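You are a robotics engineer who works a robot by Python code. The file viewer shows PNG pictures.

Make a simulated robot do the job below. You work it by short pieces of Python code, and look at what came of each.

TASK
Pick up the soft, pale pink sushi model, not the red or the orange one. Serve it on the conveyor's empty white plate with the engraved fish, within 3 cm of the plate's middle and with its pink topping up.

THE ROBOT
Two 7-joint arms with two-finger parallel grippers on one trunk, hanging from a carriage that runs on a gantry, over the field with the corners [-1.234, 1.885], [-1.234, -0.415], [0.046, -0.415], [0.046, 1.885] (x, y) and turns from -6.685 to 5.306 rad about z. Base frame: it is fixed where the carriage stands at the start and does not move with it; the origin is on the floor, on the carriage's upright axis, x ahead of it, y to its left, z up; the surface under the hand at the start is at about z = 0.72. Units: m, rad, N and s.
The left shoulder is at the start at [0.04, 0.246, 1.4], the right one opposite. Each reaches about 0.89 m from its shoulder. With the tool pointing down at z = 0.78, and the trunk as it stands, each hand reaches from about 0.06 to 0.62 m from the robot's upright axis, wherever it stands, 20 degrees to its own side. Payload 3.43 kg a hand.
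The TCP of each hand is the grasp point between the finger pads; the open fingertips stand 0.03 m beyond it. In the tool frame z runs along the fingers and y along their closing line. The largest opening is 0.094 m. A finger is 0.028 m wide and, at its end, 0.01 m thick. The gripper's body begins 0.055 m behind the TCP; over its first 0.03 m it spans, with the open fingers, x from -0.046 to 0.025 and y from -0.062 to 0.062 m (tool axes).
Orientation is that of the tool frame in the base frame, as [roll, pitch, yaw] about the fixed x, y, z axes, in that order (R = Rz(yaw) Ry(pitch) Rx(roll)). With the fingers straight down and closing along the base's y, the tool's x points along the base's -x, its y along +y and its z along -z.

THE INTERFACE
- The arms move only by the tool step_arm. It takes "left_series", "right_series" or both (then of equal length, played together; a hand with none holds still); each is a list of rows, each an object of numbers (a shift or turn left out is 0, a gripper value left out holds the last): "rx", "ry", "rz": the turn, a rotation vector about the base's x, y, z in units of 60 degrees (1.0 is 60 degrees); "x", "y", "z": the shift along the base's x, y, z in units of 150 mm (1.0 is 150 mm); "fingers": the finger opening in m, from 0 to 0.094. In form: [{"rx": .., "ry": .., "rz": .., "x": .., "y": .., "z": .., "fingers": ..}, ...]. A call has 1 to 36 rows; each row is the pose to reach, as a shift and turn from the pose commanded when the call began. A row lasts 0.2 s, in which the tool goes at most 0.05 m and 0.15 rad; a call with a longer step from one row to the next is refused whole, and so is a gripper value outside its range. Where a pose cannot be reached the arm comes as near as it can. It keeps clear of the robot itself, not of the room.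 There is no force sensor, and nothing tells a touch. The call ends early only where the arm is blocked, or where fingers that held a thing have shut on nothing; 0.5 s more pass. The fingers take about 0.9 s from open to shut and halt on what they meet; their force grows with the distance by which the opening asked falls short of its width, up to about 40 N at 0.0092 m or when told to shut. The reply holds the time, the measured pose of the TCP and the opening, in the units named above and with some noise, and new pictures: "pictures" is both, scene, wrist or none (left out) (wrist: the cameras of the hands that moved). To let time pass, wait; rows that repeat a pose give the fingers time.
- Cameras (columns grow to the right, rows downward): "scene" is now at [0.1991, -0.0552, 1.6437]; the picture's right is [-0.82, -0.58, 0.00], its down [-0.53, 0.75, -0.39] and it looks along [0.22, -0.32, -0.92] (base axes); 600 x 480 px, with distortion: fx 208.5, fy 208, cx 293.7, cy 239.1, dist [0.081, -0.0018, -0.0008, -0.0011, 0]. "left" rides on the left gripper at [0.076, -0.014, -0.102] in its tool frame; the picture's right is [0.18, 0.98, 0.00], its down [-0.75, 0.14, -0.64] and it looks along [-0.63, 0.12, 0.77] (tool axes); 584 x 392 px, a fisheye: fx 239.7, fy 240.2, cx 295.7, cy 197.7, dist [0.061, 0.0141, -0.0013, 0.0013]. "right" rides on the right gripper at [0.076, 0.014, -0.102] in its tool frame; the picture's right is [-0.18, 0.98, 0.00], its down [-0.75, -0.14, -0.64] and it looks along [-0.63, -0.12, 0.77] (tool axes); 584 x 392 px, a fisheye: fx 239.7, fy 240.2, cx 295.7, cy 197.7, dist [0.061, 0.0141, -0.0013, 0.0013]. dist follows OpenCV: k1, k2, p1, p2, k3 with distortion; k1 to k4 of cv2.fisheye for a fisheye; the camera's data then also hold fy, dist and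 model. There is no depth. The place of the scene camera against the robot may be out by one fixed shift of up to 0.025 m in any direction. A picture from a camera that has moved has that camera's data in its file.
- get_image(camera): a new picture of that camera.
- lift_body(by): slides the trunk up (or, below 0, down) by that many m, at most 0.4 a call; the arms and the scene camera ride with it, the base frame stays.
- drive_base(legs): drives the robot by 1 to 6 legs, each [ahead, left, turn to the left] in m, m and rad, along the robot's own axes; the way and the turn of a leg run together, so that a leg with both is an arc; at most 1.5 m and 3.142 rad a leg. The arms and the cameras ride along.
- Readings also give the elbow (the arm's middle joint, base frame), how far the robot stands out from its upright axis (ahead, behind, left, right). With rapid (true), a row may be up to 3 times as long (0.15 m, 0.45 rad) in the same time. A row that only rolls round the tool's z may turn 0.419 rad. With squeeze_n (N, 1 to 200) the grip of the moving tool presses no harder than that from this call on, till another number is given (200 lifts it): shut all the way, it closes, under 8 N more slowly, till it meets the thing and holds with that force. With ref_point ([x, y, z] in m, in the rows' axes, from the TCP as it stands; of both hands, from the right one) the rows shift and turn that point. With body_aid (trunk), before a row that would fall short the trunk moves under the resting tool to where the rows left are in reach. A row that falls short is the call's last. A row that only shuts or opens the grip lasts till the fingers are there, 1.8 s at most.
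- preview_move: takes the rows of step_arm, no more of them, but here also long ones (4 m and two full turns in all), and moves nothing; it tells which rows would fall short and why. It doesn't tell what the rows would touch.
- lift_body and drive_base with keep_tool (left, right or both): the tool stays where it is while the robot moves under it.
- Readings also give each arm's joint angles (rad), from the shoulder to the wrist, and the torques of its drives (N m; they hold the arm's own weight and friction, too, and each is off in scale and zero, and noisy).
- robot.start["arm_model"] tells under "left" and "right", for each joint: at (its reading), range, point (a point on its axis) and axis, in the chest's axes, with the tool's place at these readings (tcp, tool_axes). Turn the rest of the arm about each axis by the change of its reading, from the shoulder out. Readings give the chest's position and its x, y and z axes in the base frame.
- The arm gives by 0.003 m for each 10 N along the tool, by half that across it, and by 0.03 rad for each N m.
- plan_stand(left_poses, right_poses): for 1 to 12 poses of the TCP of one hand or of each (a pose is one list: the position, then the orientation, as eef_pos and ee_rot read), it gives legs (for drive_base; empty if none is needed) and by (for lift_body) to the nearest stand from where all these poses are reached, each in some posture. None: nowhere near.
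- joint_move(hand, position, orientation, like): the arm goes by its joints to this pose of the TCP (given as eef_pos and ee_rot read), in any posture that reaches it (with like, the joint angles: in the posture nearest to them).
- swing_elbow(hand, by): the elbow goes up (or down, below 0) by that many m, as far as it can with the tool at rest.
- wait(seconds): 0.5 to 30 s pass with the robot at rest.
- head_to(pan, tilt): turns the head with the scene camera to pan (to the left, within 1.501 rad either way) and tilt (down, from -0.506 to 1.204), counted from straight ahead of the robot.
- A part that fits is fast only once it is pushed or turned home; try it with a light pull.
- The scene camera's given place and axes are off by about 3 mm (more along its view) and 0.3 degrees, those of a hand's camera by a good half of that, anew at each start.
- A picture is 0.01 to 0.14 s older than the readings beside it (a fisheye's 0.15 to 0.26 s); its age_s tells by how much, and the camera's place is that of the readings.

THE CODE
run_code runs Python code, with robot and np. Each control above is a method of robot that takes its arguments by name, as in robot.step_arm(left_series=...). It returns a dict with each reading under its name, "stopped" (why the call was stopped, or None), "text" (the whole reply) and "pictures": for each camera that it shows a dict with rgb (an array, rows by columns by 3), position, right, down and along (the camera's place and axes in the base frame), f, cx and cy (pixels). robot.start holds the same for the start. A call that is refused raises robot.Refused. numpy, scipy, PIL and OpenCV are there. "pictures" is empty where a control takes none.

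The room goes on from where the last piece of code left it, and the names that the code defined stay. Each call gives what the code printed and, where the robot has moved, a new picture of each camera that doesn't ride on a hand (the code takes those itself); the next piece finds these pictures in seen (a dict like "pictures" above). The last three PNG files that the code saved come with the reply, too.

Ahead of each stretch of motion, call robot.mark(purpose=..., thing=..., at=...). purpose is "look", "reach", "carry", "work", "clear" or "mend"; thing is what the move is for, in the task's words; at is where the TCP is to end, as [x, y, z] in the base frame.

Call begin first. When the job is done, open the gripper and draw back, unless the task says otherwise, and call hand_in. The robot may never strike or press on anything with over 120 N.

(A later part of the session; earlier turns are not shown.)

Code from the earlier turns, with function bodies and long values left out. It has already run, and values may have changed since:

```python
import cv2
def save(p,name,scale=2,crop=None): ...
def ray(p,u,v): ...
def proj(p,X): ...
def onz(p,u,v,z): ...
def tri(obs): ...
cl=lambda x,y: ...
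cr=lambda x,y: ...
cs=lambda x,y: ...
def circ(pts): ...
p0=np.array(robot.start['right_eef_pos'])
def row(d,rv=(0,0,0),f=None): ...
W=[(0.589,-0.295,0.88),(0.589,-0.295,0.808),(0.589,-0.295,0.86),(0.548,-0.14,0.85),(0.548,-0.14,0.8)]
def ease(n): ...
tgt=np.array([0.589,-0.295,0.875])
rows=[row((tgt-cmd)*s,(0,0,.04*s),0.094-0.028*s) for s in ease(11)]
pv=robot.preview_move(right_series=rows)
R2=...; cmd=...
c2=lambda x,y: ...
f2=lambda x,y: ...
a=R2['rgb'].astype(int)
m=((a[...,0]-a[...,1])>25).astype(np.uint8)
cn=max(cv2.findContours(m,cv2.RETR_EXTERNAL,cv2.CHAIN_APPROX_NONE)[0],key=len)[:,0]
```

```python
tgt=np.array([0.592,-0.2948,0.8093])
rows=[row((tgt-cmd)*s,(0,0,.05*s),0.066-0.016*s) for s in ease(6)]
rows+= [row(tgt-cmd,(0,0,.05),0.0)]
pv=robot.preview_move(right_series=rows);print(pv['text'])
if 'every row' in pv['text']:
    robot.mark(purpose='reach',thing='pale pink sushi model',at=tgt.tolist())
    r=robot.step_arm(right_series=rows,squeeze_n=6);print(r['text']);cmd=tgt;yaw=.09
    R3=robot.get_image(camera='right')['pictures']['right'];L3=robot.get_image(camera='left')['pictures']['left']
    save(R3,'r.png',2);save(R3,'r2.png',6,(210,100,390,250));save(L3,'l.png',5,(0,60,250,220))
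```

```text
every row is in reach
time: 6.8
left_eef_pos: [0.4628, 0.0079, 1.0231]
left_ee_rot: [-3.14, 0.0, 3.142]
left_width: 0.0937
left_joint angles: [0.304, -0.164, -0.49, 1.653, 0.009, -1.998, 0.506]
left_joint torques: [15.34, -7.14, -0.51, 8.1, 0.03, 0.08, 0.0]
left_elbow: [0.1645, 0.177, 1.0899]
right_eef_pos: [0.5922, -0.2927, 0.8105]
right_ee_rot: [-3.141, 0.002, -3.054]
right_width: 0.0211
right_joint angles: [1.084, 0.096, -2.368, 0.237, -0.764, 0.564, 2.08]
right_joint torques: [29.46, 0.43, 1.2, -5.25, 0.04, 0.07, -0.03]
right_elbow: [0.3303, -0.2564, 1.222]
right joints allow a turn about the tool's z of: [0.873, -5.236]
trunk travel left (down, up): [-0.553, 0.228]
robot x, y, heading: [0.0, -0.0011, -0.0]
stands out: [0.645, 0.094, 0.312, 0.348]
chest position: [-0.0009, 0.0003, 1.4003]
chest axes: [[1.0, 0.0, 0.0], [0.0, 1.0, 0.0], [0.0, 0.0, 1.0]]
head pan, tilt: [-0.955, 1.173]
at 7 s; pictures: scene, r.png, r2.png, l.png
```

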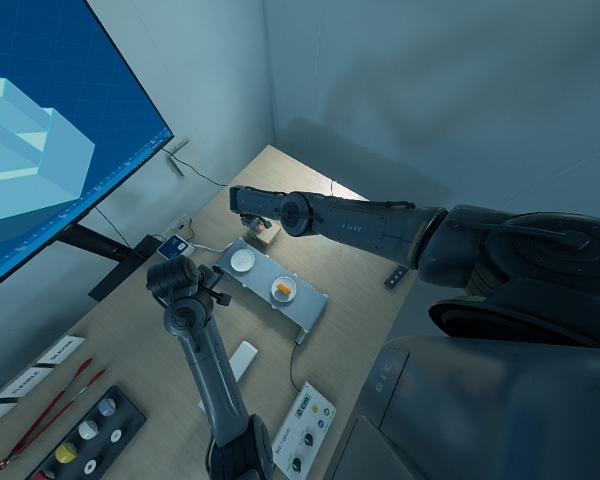

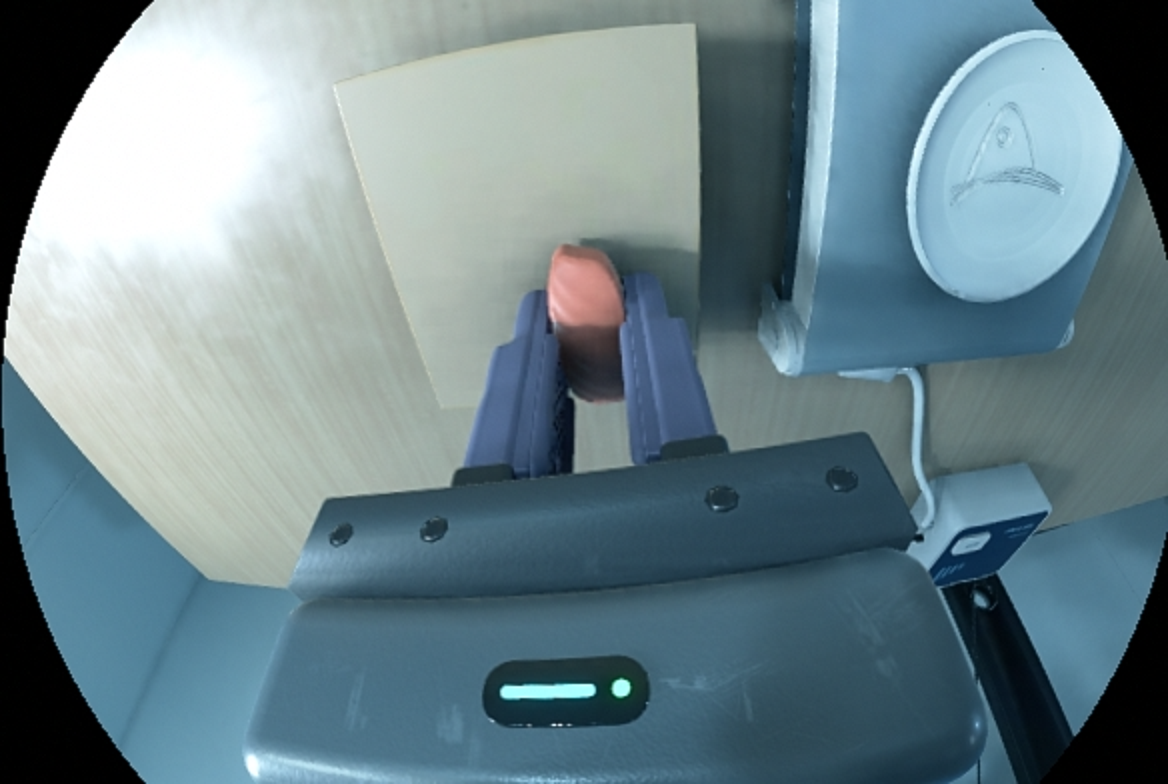

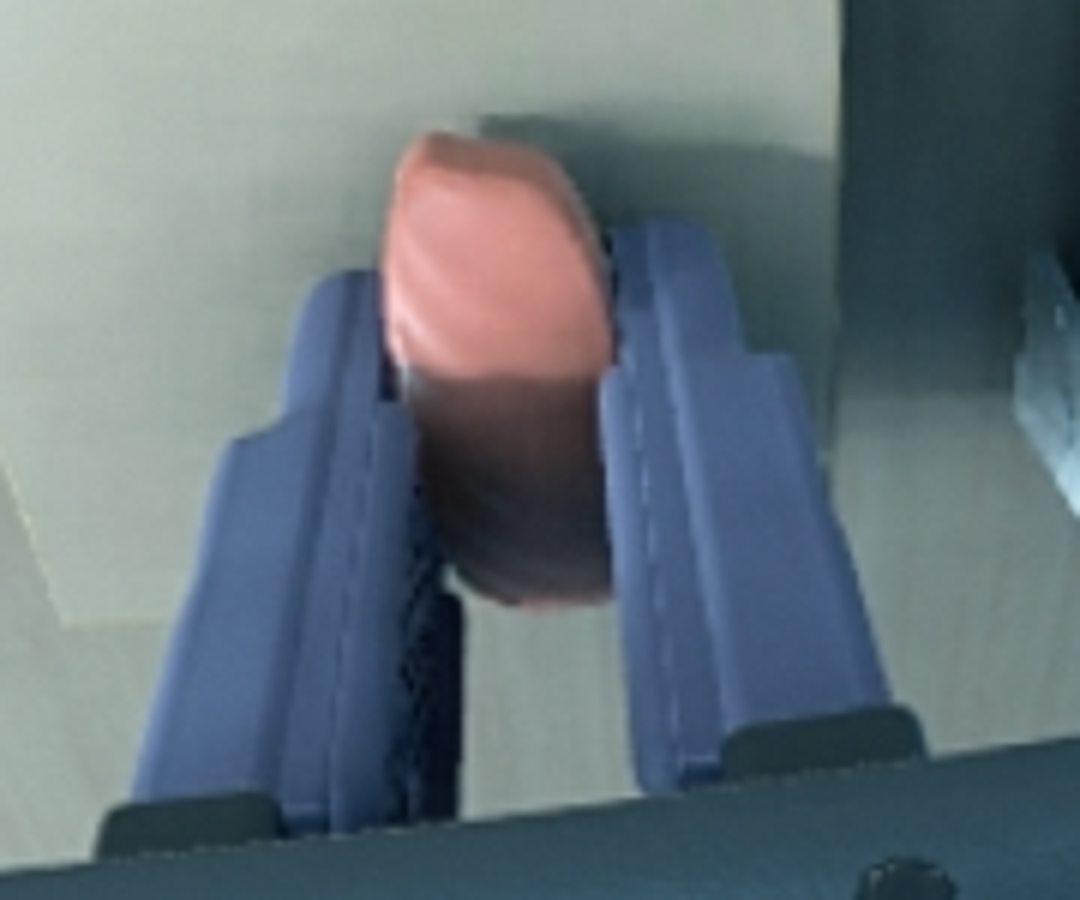

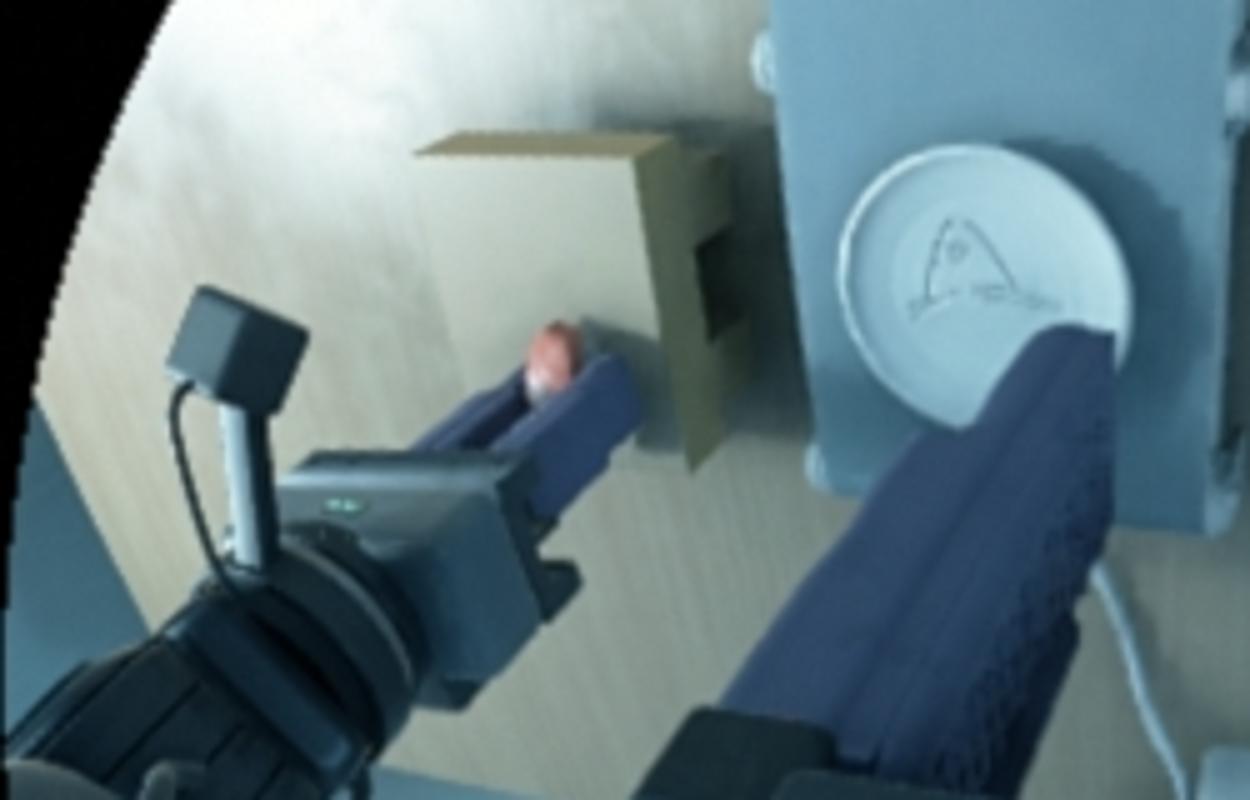

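```python
f3=lambda x,y:(R3,(x+.5)/2-.5,(y+.5)/2-.5)
print('eye',tri([f3(1003,137),f2(900,96),cl(850,281),cr(887,238)]))
print('nose',tri([f3(1013,102),f2(905,69),cl(850,234),cr(893,203)]))
print('corner',tri([f3(695,24),f2(651,37),cl(398,152),cr(558,192)]))
goal=np.array([0.550,-0.1405,0.8018])
def bez(Ps,t):
    Ps=[np.array(p,float) for p in Ps]
    while len(Ps)>1: Ps=[a*(1-t)+b*t for a,b in zip(Ps,Ps[1:])]
    return Ps[0]
up=np.array([0,0,1.])
ctrl=[cmd,cmd+.04*up,cmd+.06*up,goal+.065*up,goal+.045*up,goal]
pts=[bez(ctrl,s) for s in ease(18)]
print(np.array(pts))
rows=[row(p-cmd) for p in pts]
print(robot.preview_move(right_series=rows)['text'])
```

```text
eye (array([ 0.5356, -0.1498,  0.7664]), [0.0015, 0.0014, 0.0016, 0.0015])
nose (array([ 0.5241, -0.1496,  0.7669]), [0.0011, 0.0017, 0.0016, 0.0018])
corner (array([ 0.509 , -0.2611,  0.7751]), [0.0012, 0.0013, 0.0019, 0.0009])
[[ 0.592  -0.2948  0.8111]
 [ 0.592  -0.2947  0.8159]
 [ 0.5918 -0.2942  0.823 ]
 [ 0.5913 -0.2923  0.8313]
 [ 0.5899 -0.2872  0.8398]
 [ 0.5872 -0.2773  0.8474]
 [ 0.583  -0.2618  0.8534]
 [ 0.5774 -0.2412  0.857 ]
 [ 0.571  -0.2177  0.8579]
 [ 0.5646 -0.1941  0.856 ]
 [ 0.559  -0.1735  0.8513]
 [ 0.5548 -0.158   0.8444]
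 [ 0.5521 -0.1481  0.8358]
 [ 0.5507 -0.143   0.8263]
 [ 0.5502 -0.1411  0.8171]
 [ 0.55   -0.1406  0.8092]
 [ 0.55   -0.1405  0.8038]
 [ 0.55   -0.1405  0.8018]]
every row is in reach
at 7 s; pictures: scene
```

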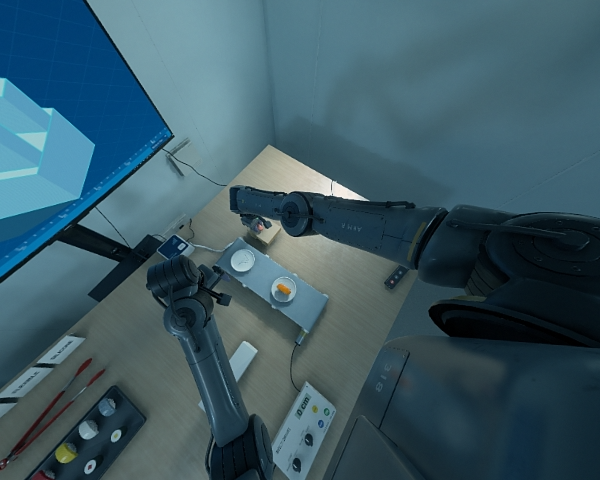

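```python
robot.mark(purpose='carry',thing='pale pink sushi model',at=goal.tolist())
r=robot.step_arm(right_series=rows);print(r['text']);cmd=goal
R4=robot.get_image(camera='right')['pictures']['right'];L4=robot.get_image(camera='left')['pictures']['left']
save(R4,'r.png',2);save(R4,'r2.png',6,(210,100,390,250));save(L4,'l.png',5,(0,60,250,220))
```

```text
time: 10.9
left_eef_pos: [0.4628, 0.0077, 1.0231]
left_ee_rot: [-3.14, 0.0, 3.142]
left_width: 0.0937
left_joint angles: [0.304, -0.164, -0.49, 1.655, 0.009, -1.998, 0.506]
left_joint torques: [15.51, -7.36, -0.54, 8.19, 0.05, 0.07, 0.0]
left_elbow: [0.1645, 0.177, 1.0899]
right_eef_pos: [0.5494, -0.1405, 0.8021]
right_ee_rot: [-3.141, 0.002, -3.054]
right_width: 0.0209
right_joint angles: [0.993, 0.073, -1.55, 0.478, -1.038, -0.234, 1.819]
right_joint torques: [28.7, -1.82, 3.77, 0.05, 0.13, 0.21, -0.07]
right_elbow: [0.3255, -0.2399, 1.2126]
right joints allow a turn about the tool's z of: [3.665, -5.585]
trunk travel left (down, up): [-0.553, 0.228]
robot x, y, heading: [0.0, -0.0011, -0.0]
stands out: [0.607, 0.094, 0.312, 0.314]
chest position: [-0.0009, 0.0001, 1.4001]
chest axes: [[1.0, 0.0, 0.0], [0.0, 1.0, -0.0001], [0.0, 0.0001, 1.0]]
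head pan, tilt: [-0.955, 1.173]
at 11 s; pictures: scene, r.png, r2.png, l.png
```

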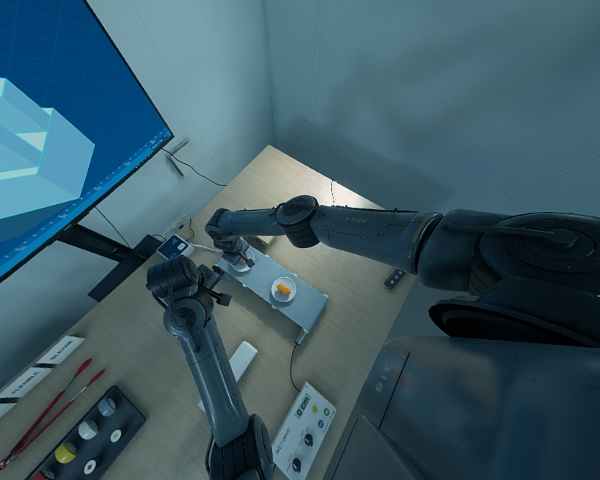

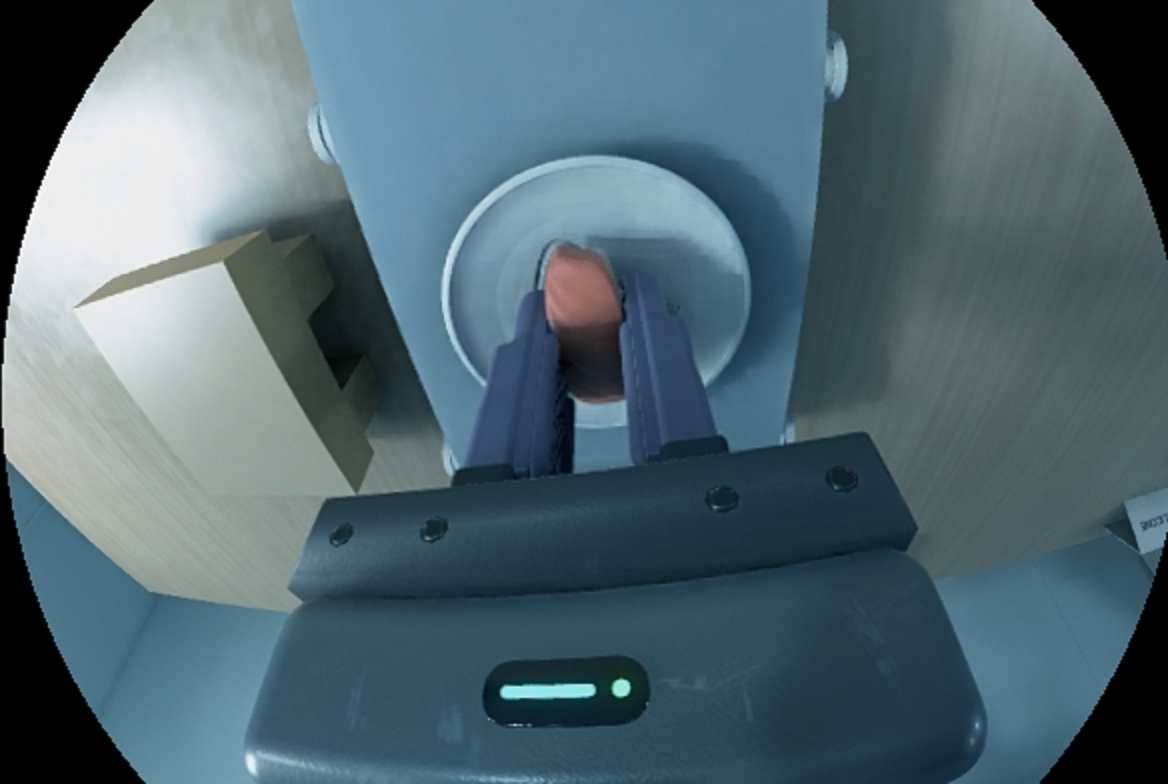

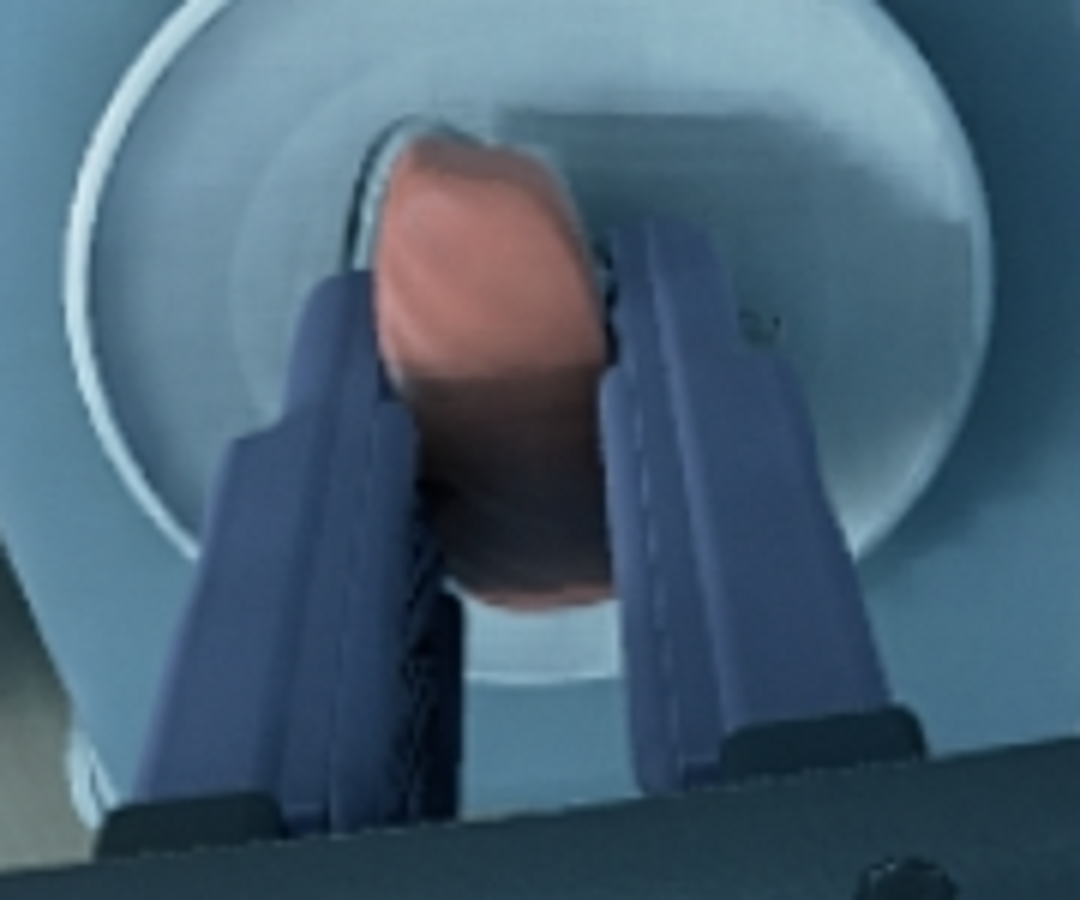

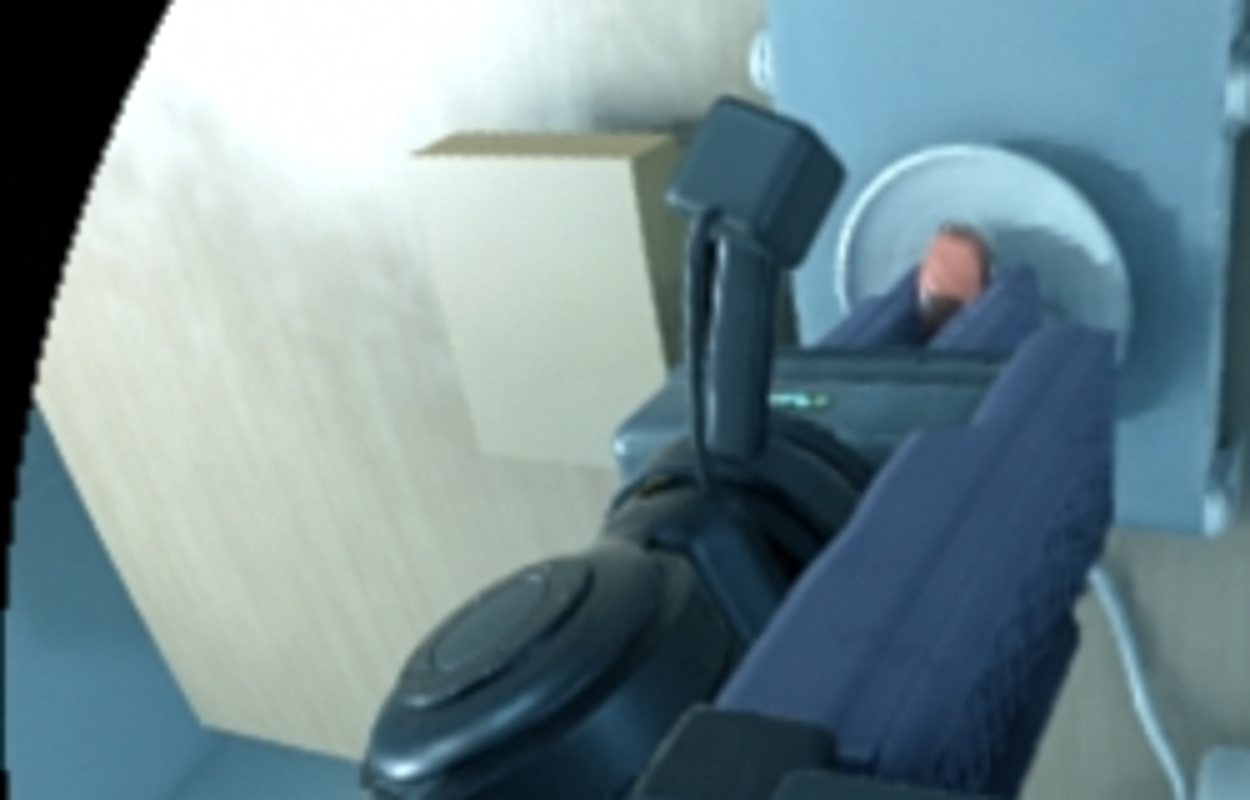

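```python
end=np.array([0.535,-0.19,0.93])
ctrl=[cmd,cmd+.05*up,cmd+.10*up,end]
ss=ease(8)
rows=[row((0,0,0),f=0.046)]+[row(bez(ctrl,s)-cmd,f=0.046+0.048*max(0,(s-.16)/.84)) for s in ss]
pv=robot.preview_move(right_series=rows);print(pv['text'])
if 'every row' in pv['text']:
    robot.mark(purpose='clear',thing='pale pink sushi model',at=end.tolist())
    r=robot.step_arm(right_series=rows);print(r['text']);cmd=end
    R5=robot.get_image(camera='right')['pictures']['right'];L5=robot.get_image(camera='left')['pictures']['left']
    save(R5,'r.png',2);save(R5,'r2.png',6,(260,50,440,200));save(L5,'l.png',5,(0,60,250,220))
```

```text
every row is in reach
time: 13.6
left_eef_pos: [0.4626, 0.0079, 1.0231]
left_ee_rot: [-3.14, 0.0, 3.142]
left_width: 0.0937
left_joint angles: [0.304, -0.164, -0.49, 1.655, 0.009, -1.998, 0.506]
left_joint torques: [15.16, -6.61, -0.54, 7.9, -0.04, 0.12, 0.01]
left_elbow: [0.1645, 0.177, 1.0899]
right_eef_pos: [0.5347, -0.1902, 0.9313]
right_ee_rot: [-3.139, 0.004, -3.054]
right_width: 0.0914
right_joint angles: [1.169, 0.471, -1.534, 1.206, -1.297, -0.283, 2.173]
right_joint torques: [28.22, -0.12, 7.76, 0.36, 0.18, 0.21, -0.01]
right_elbow: [0.3286, -0.371, 1.2793]
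right joints allow a turn about the tool's z of: [0.873, -5.585]
trunk travel left (down, up): [-0.553, 0.228]
robot x, y, heading: [0.0, -0.0011, -0.0]
stands out: [0.608, 0.094, 0.312, 0.444]
chest position: [-0.001, 0.0003, 1.4003]
chest axes: [[1.0, 0.0, -0.0001], [0.0, 1.0, 0.0], [0.0001, 0.0, 1.0]]
head pan, tilt: [-0.955, 1.173]
at 14 s; pictures: scene, r.png, r2.png, l.png
```

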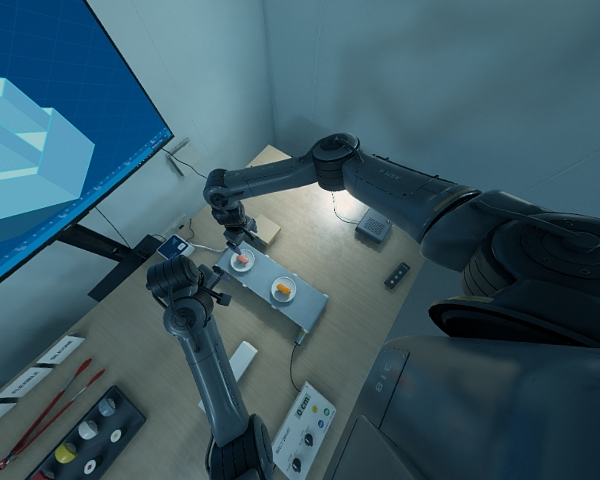

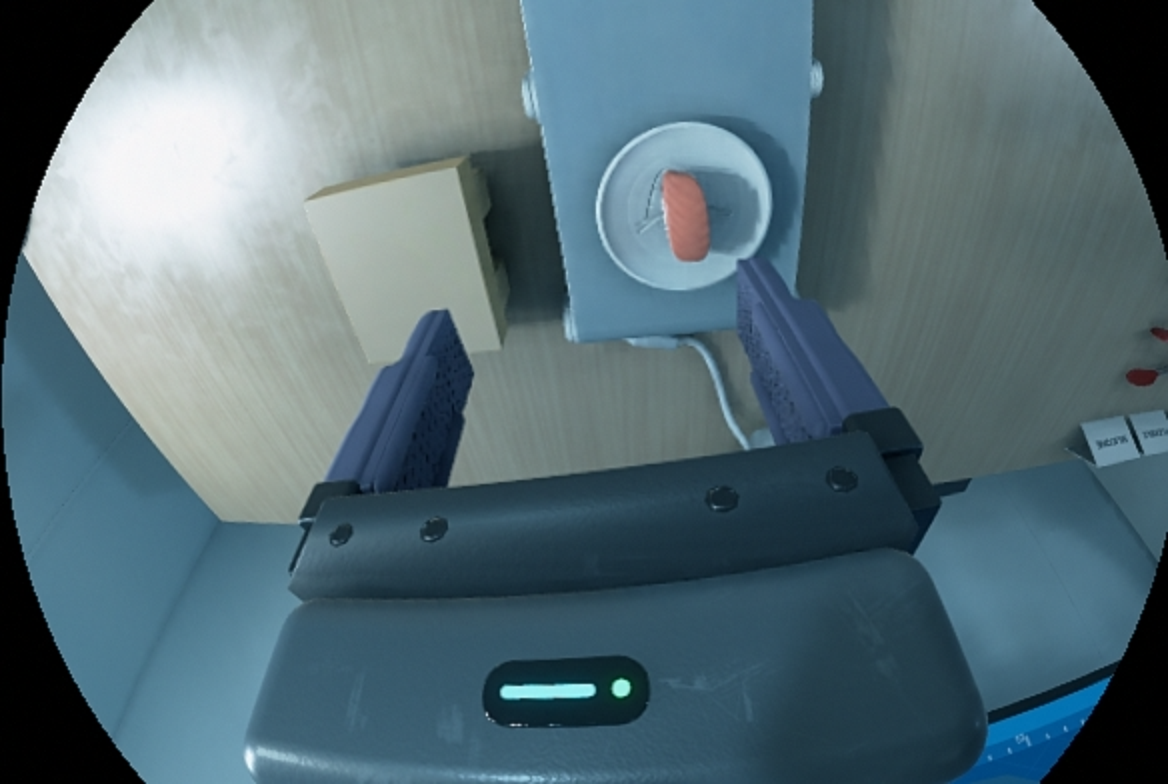

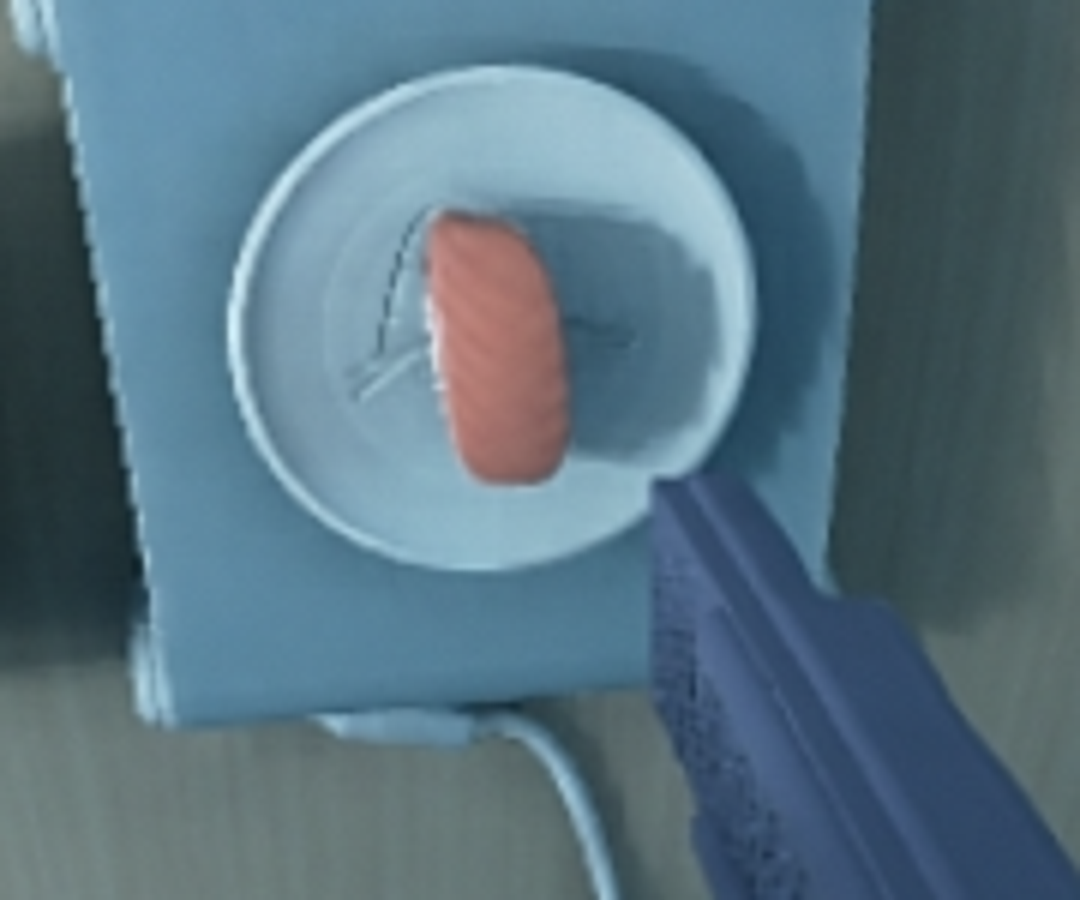

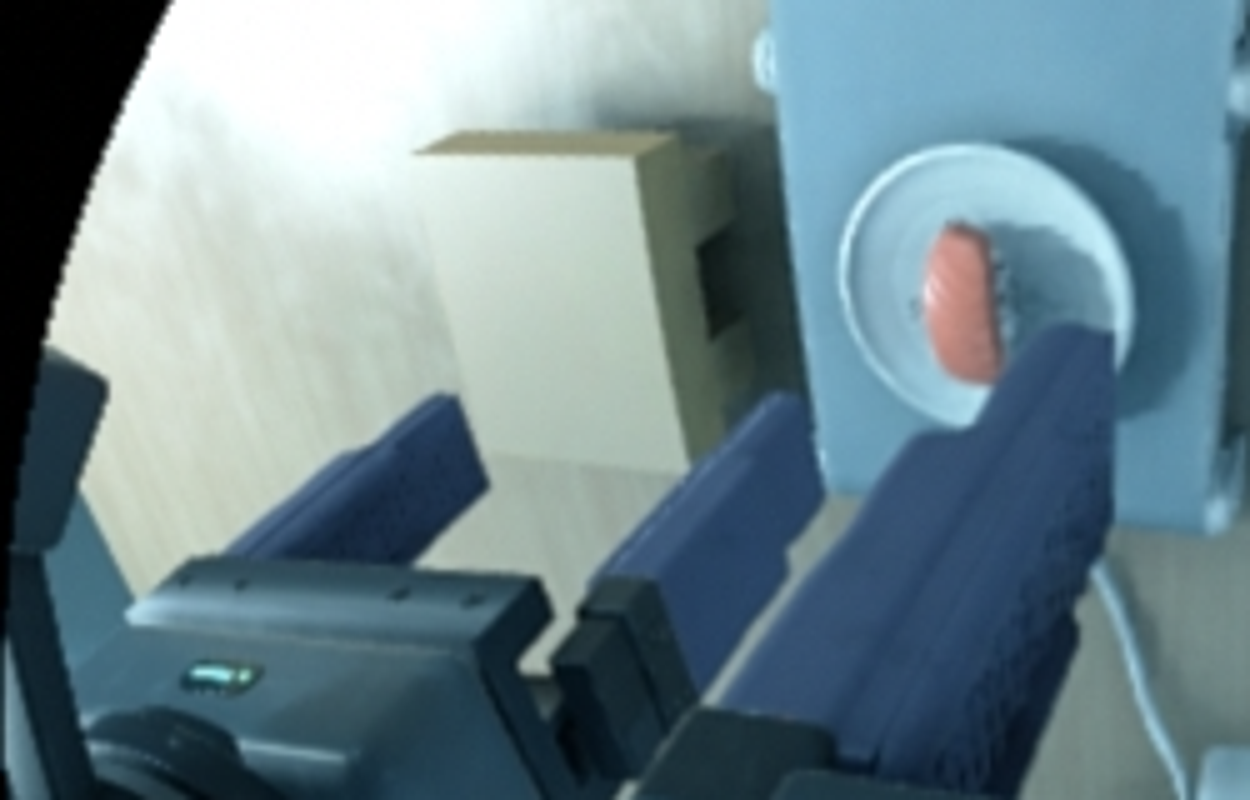

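```python
c5=lambda x,y:(R5,260+(x+.5)/6-.5,50+(y+.5)/6-.5)
l5=lambda x,y:(L5,(x+.5)/5-.5,60+(y+.5)/5-.5)
X,e=tri([c5(499,350),l5(962,305)])
c=circ([onz(*c5(*p),.771) for p in [(227,330),(310,148),(500,64),(680,132),(757,300),(480,571),(305,503)]])
print(X,e,c,np.linalg.norm(X[:2]-c[0]))
```

```text
[ 0.5447 -0.1406  0.7884] [0.0015, 0.0015] (array([ 0.5496, -0.1375]), np.float64(0.0504), np.float64(0.0003)) 0.005804505522355416
at 14 s; pictures: none, as the robot has not moved
```

Request:
hand_in()

```text
Handed in.
```

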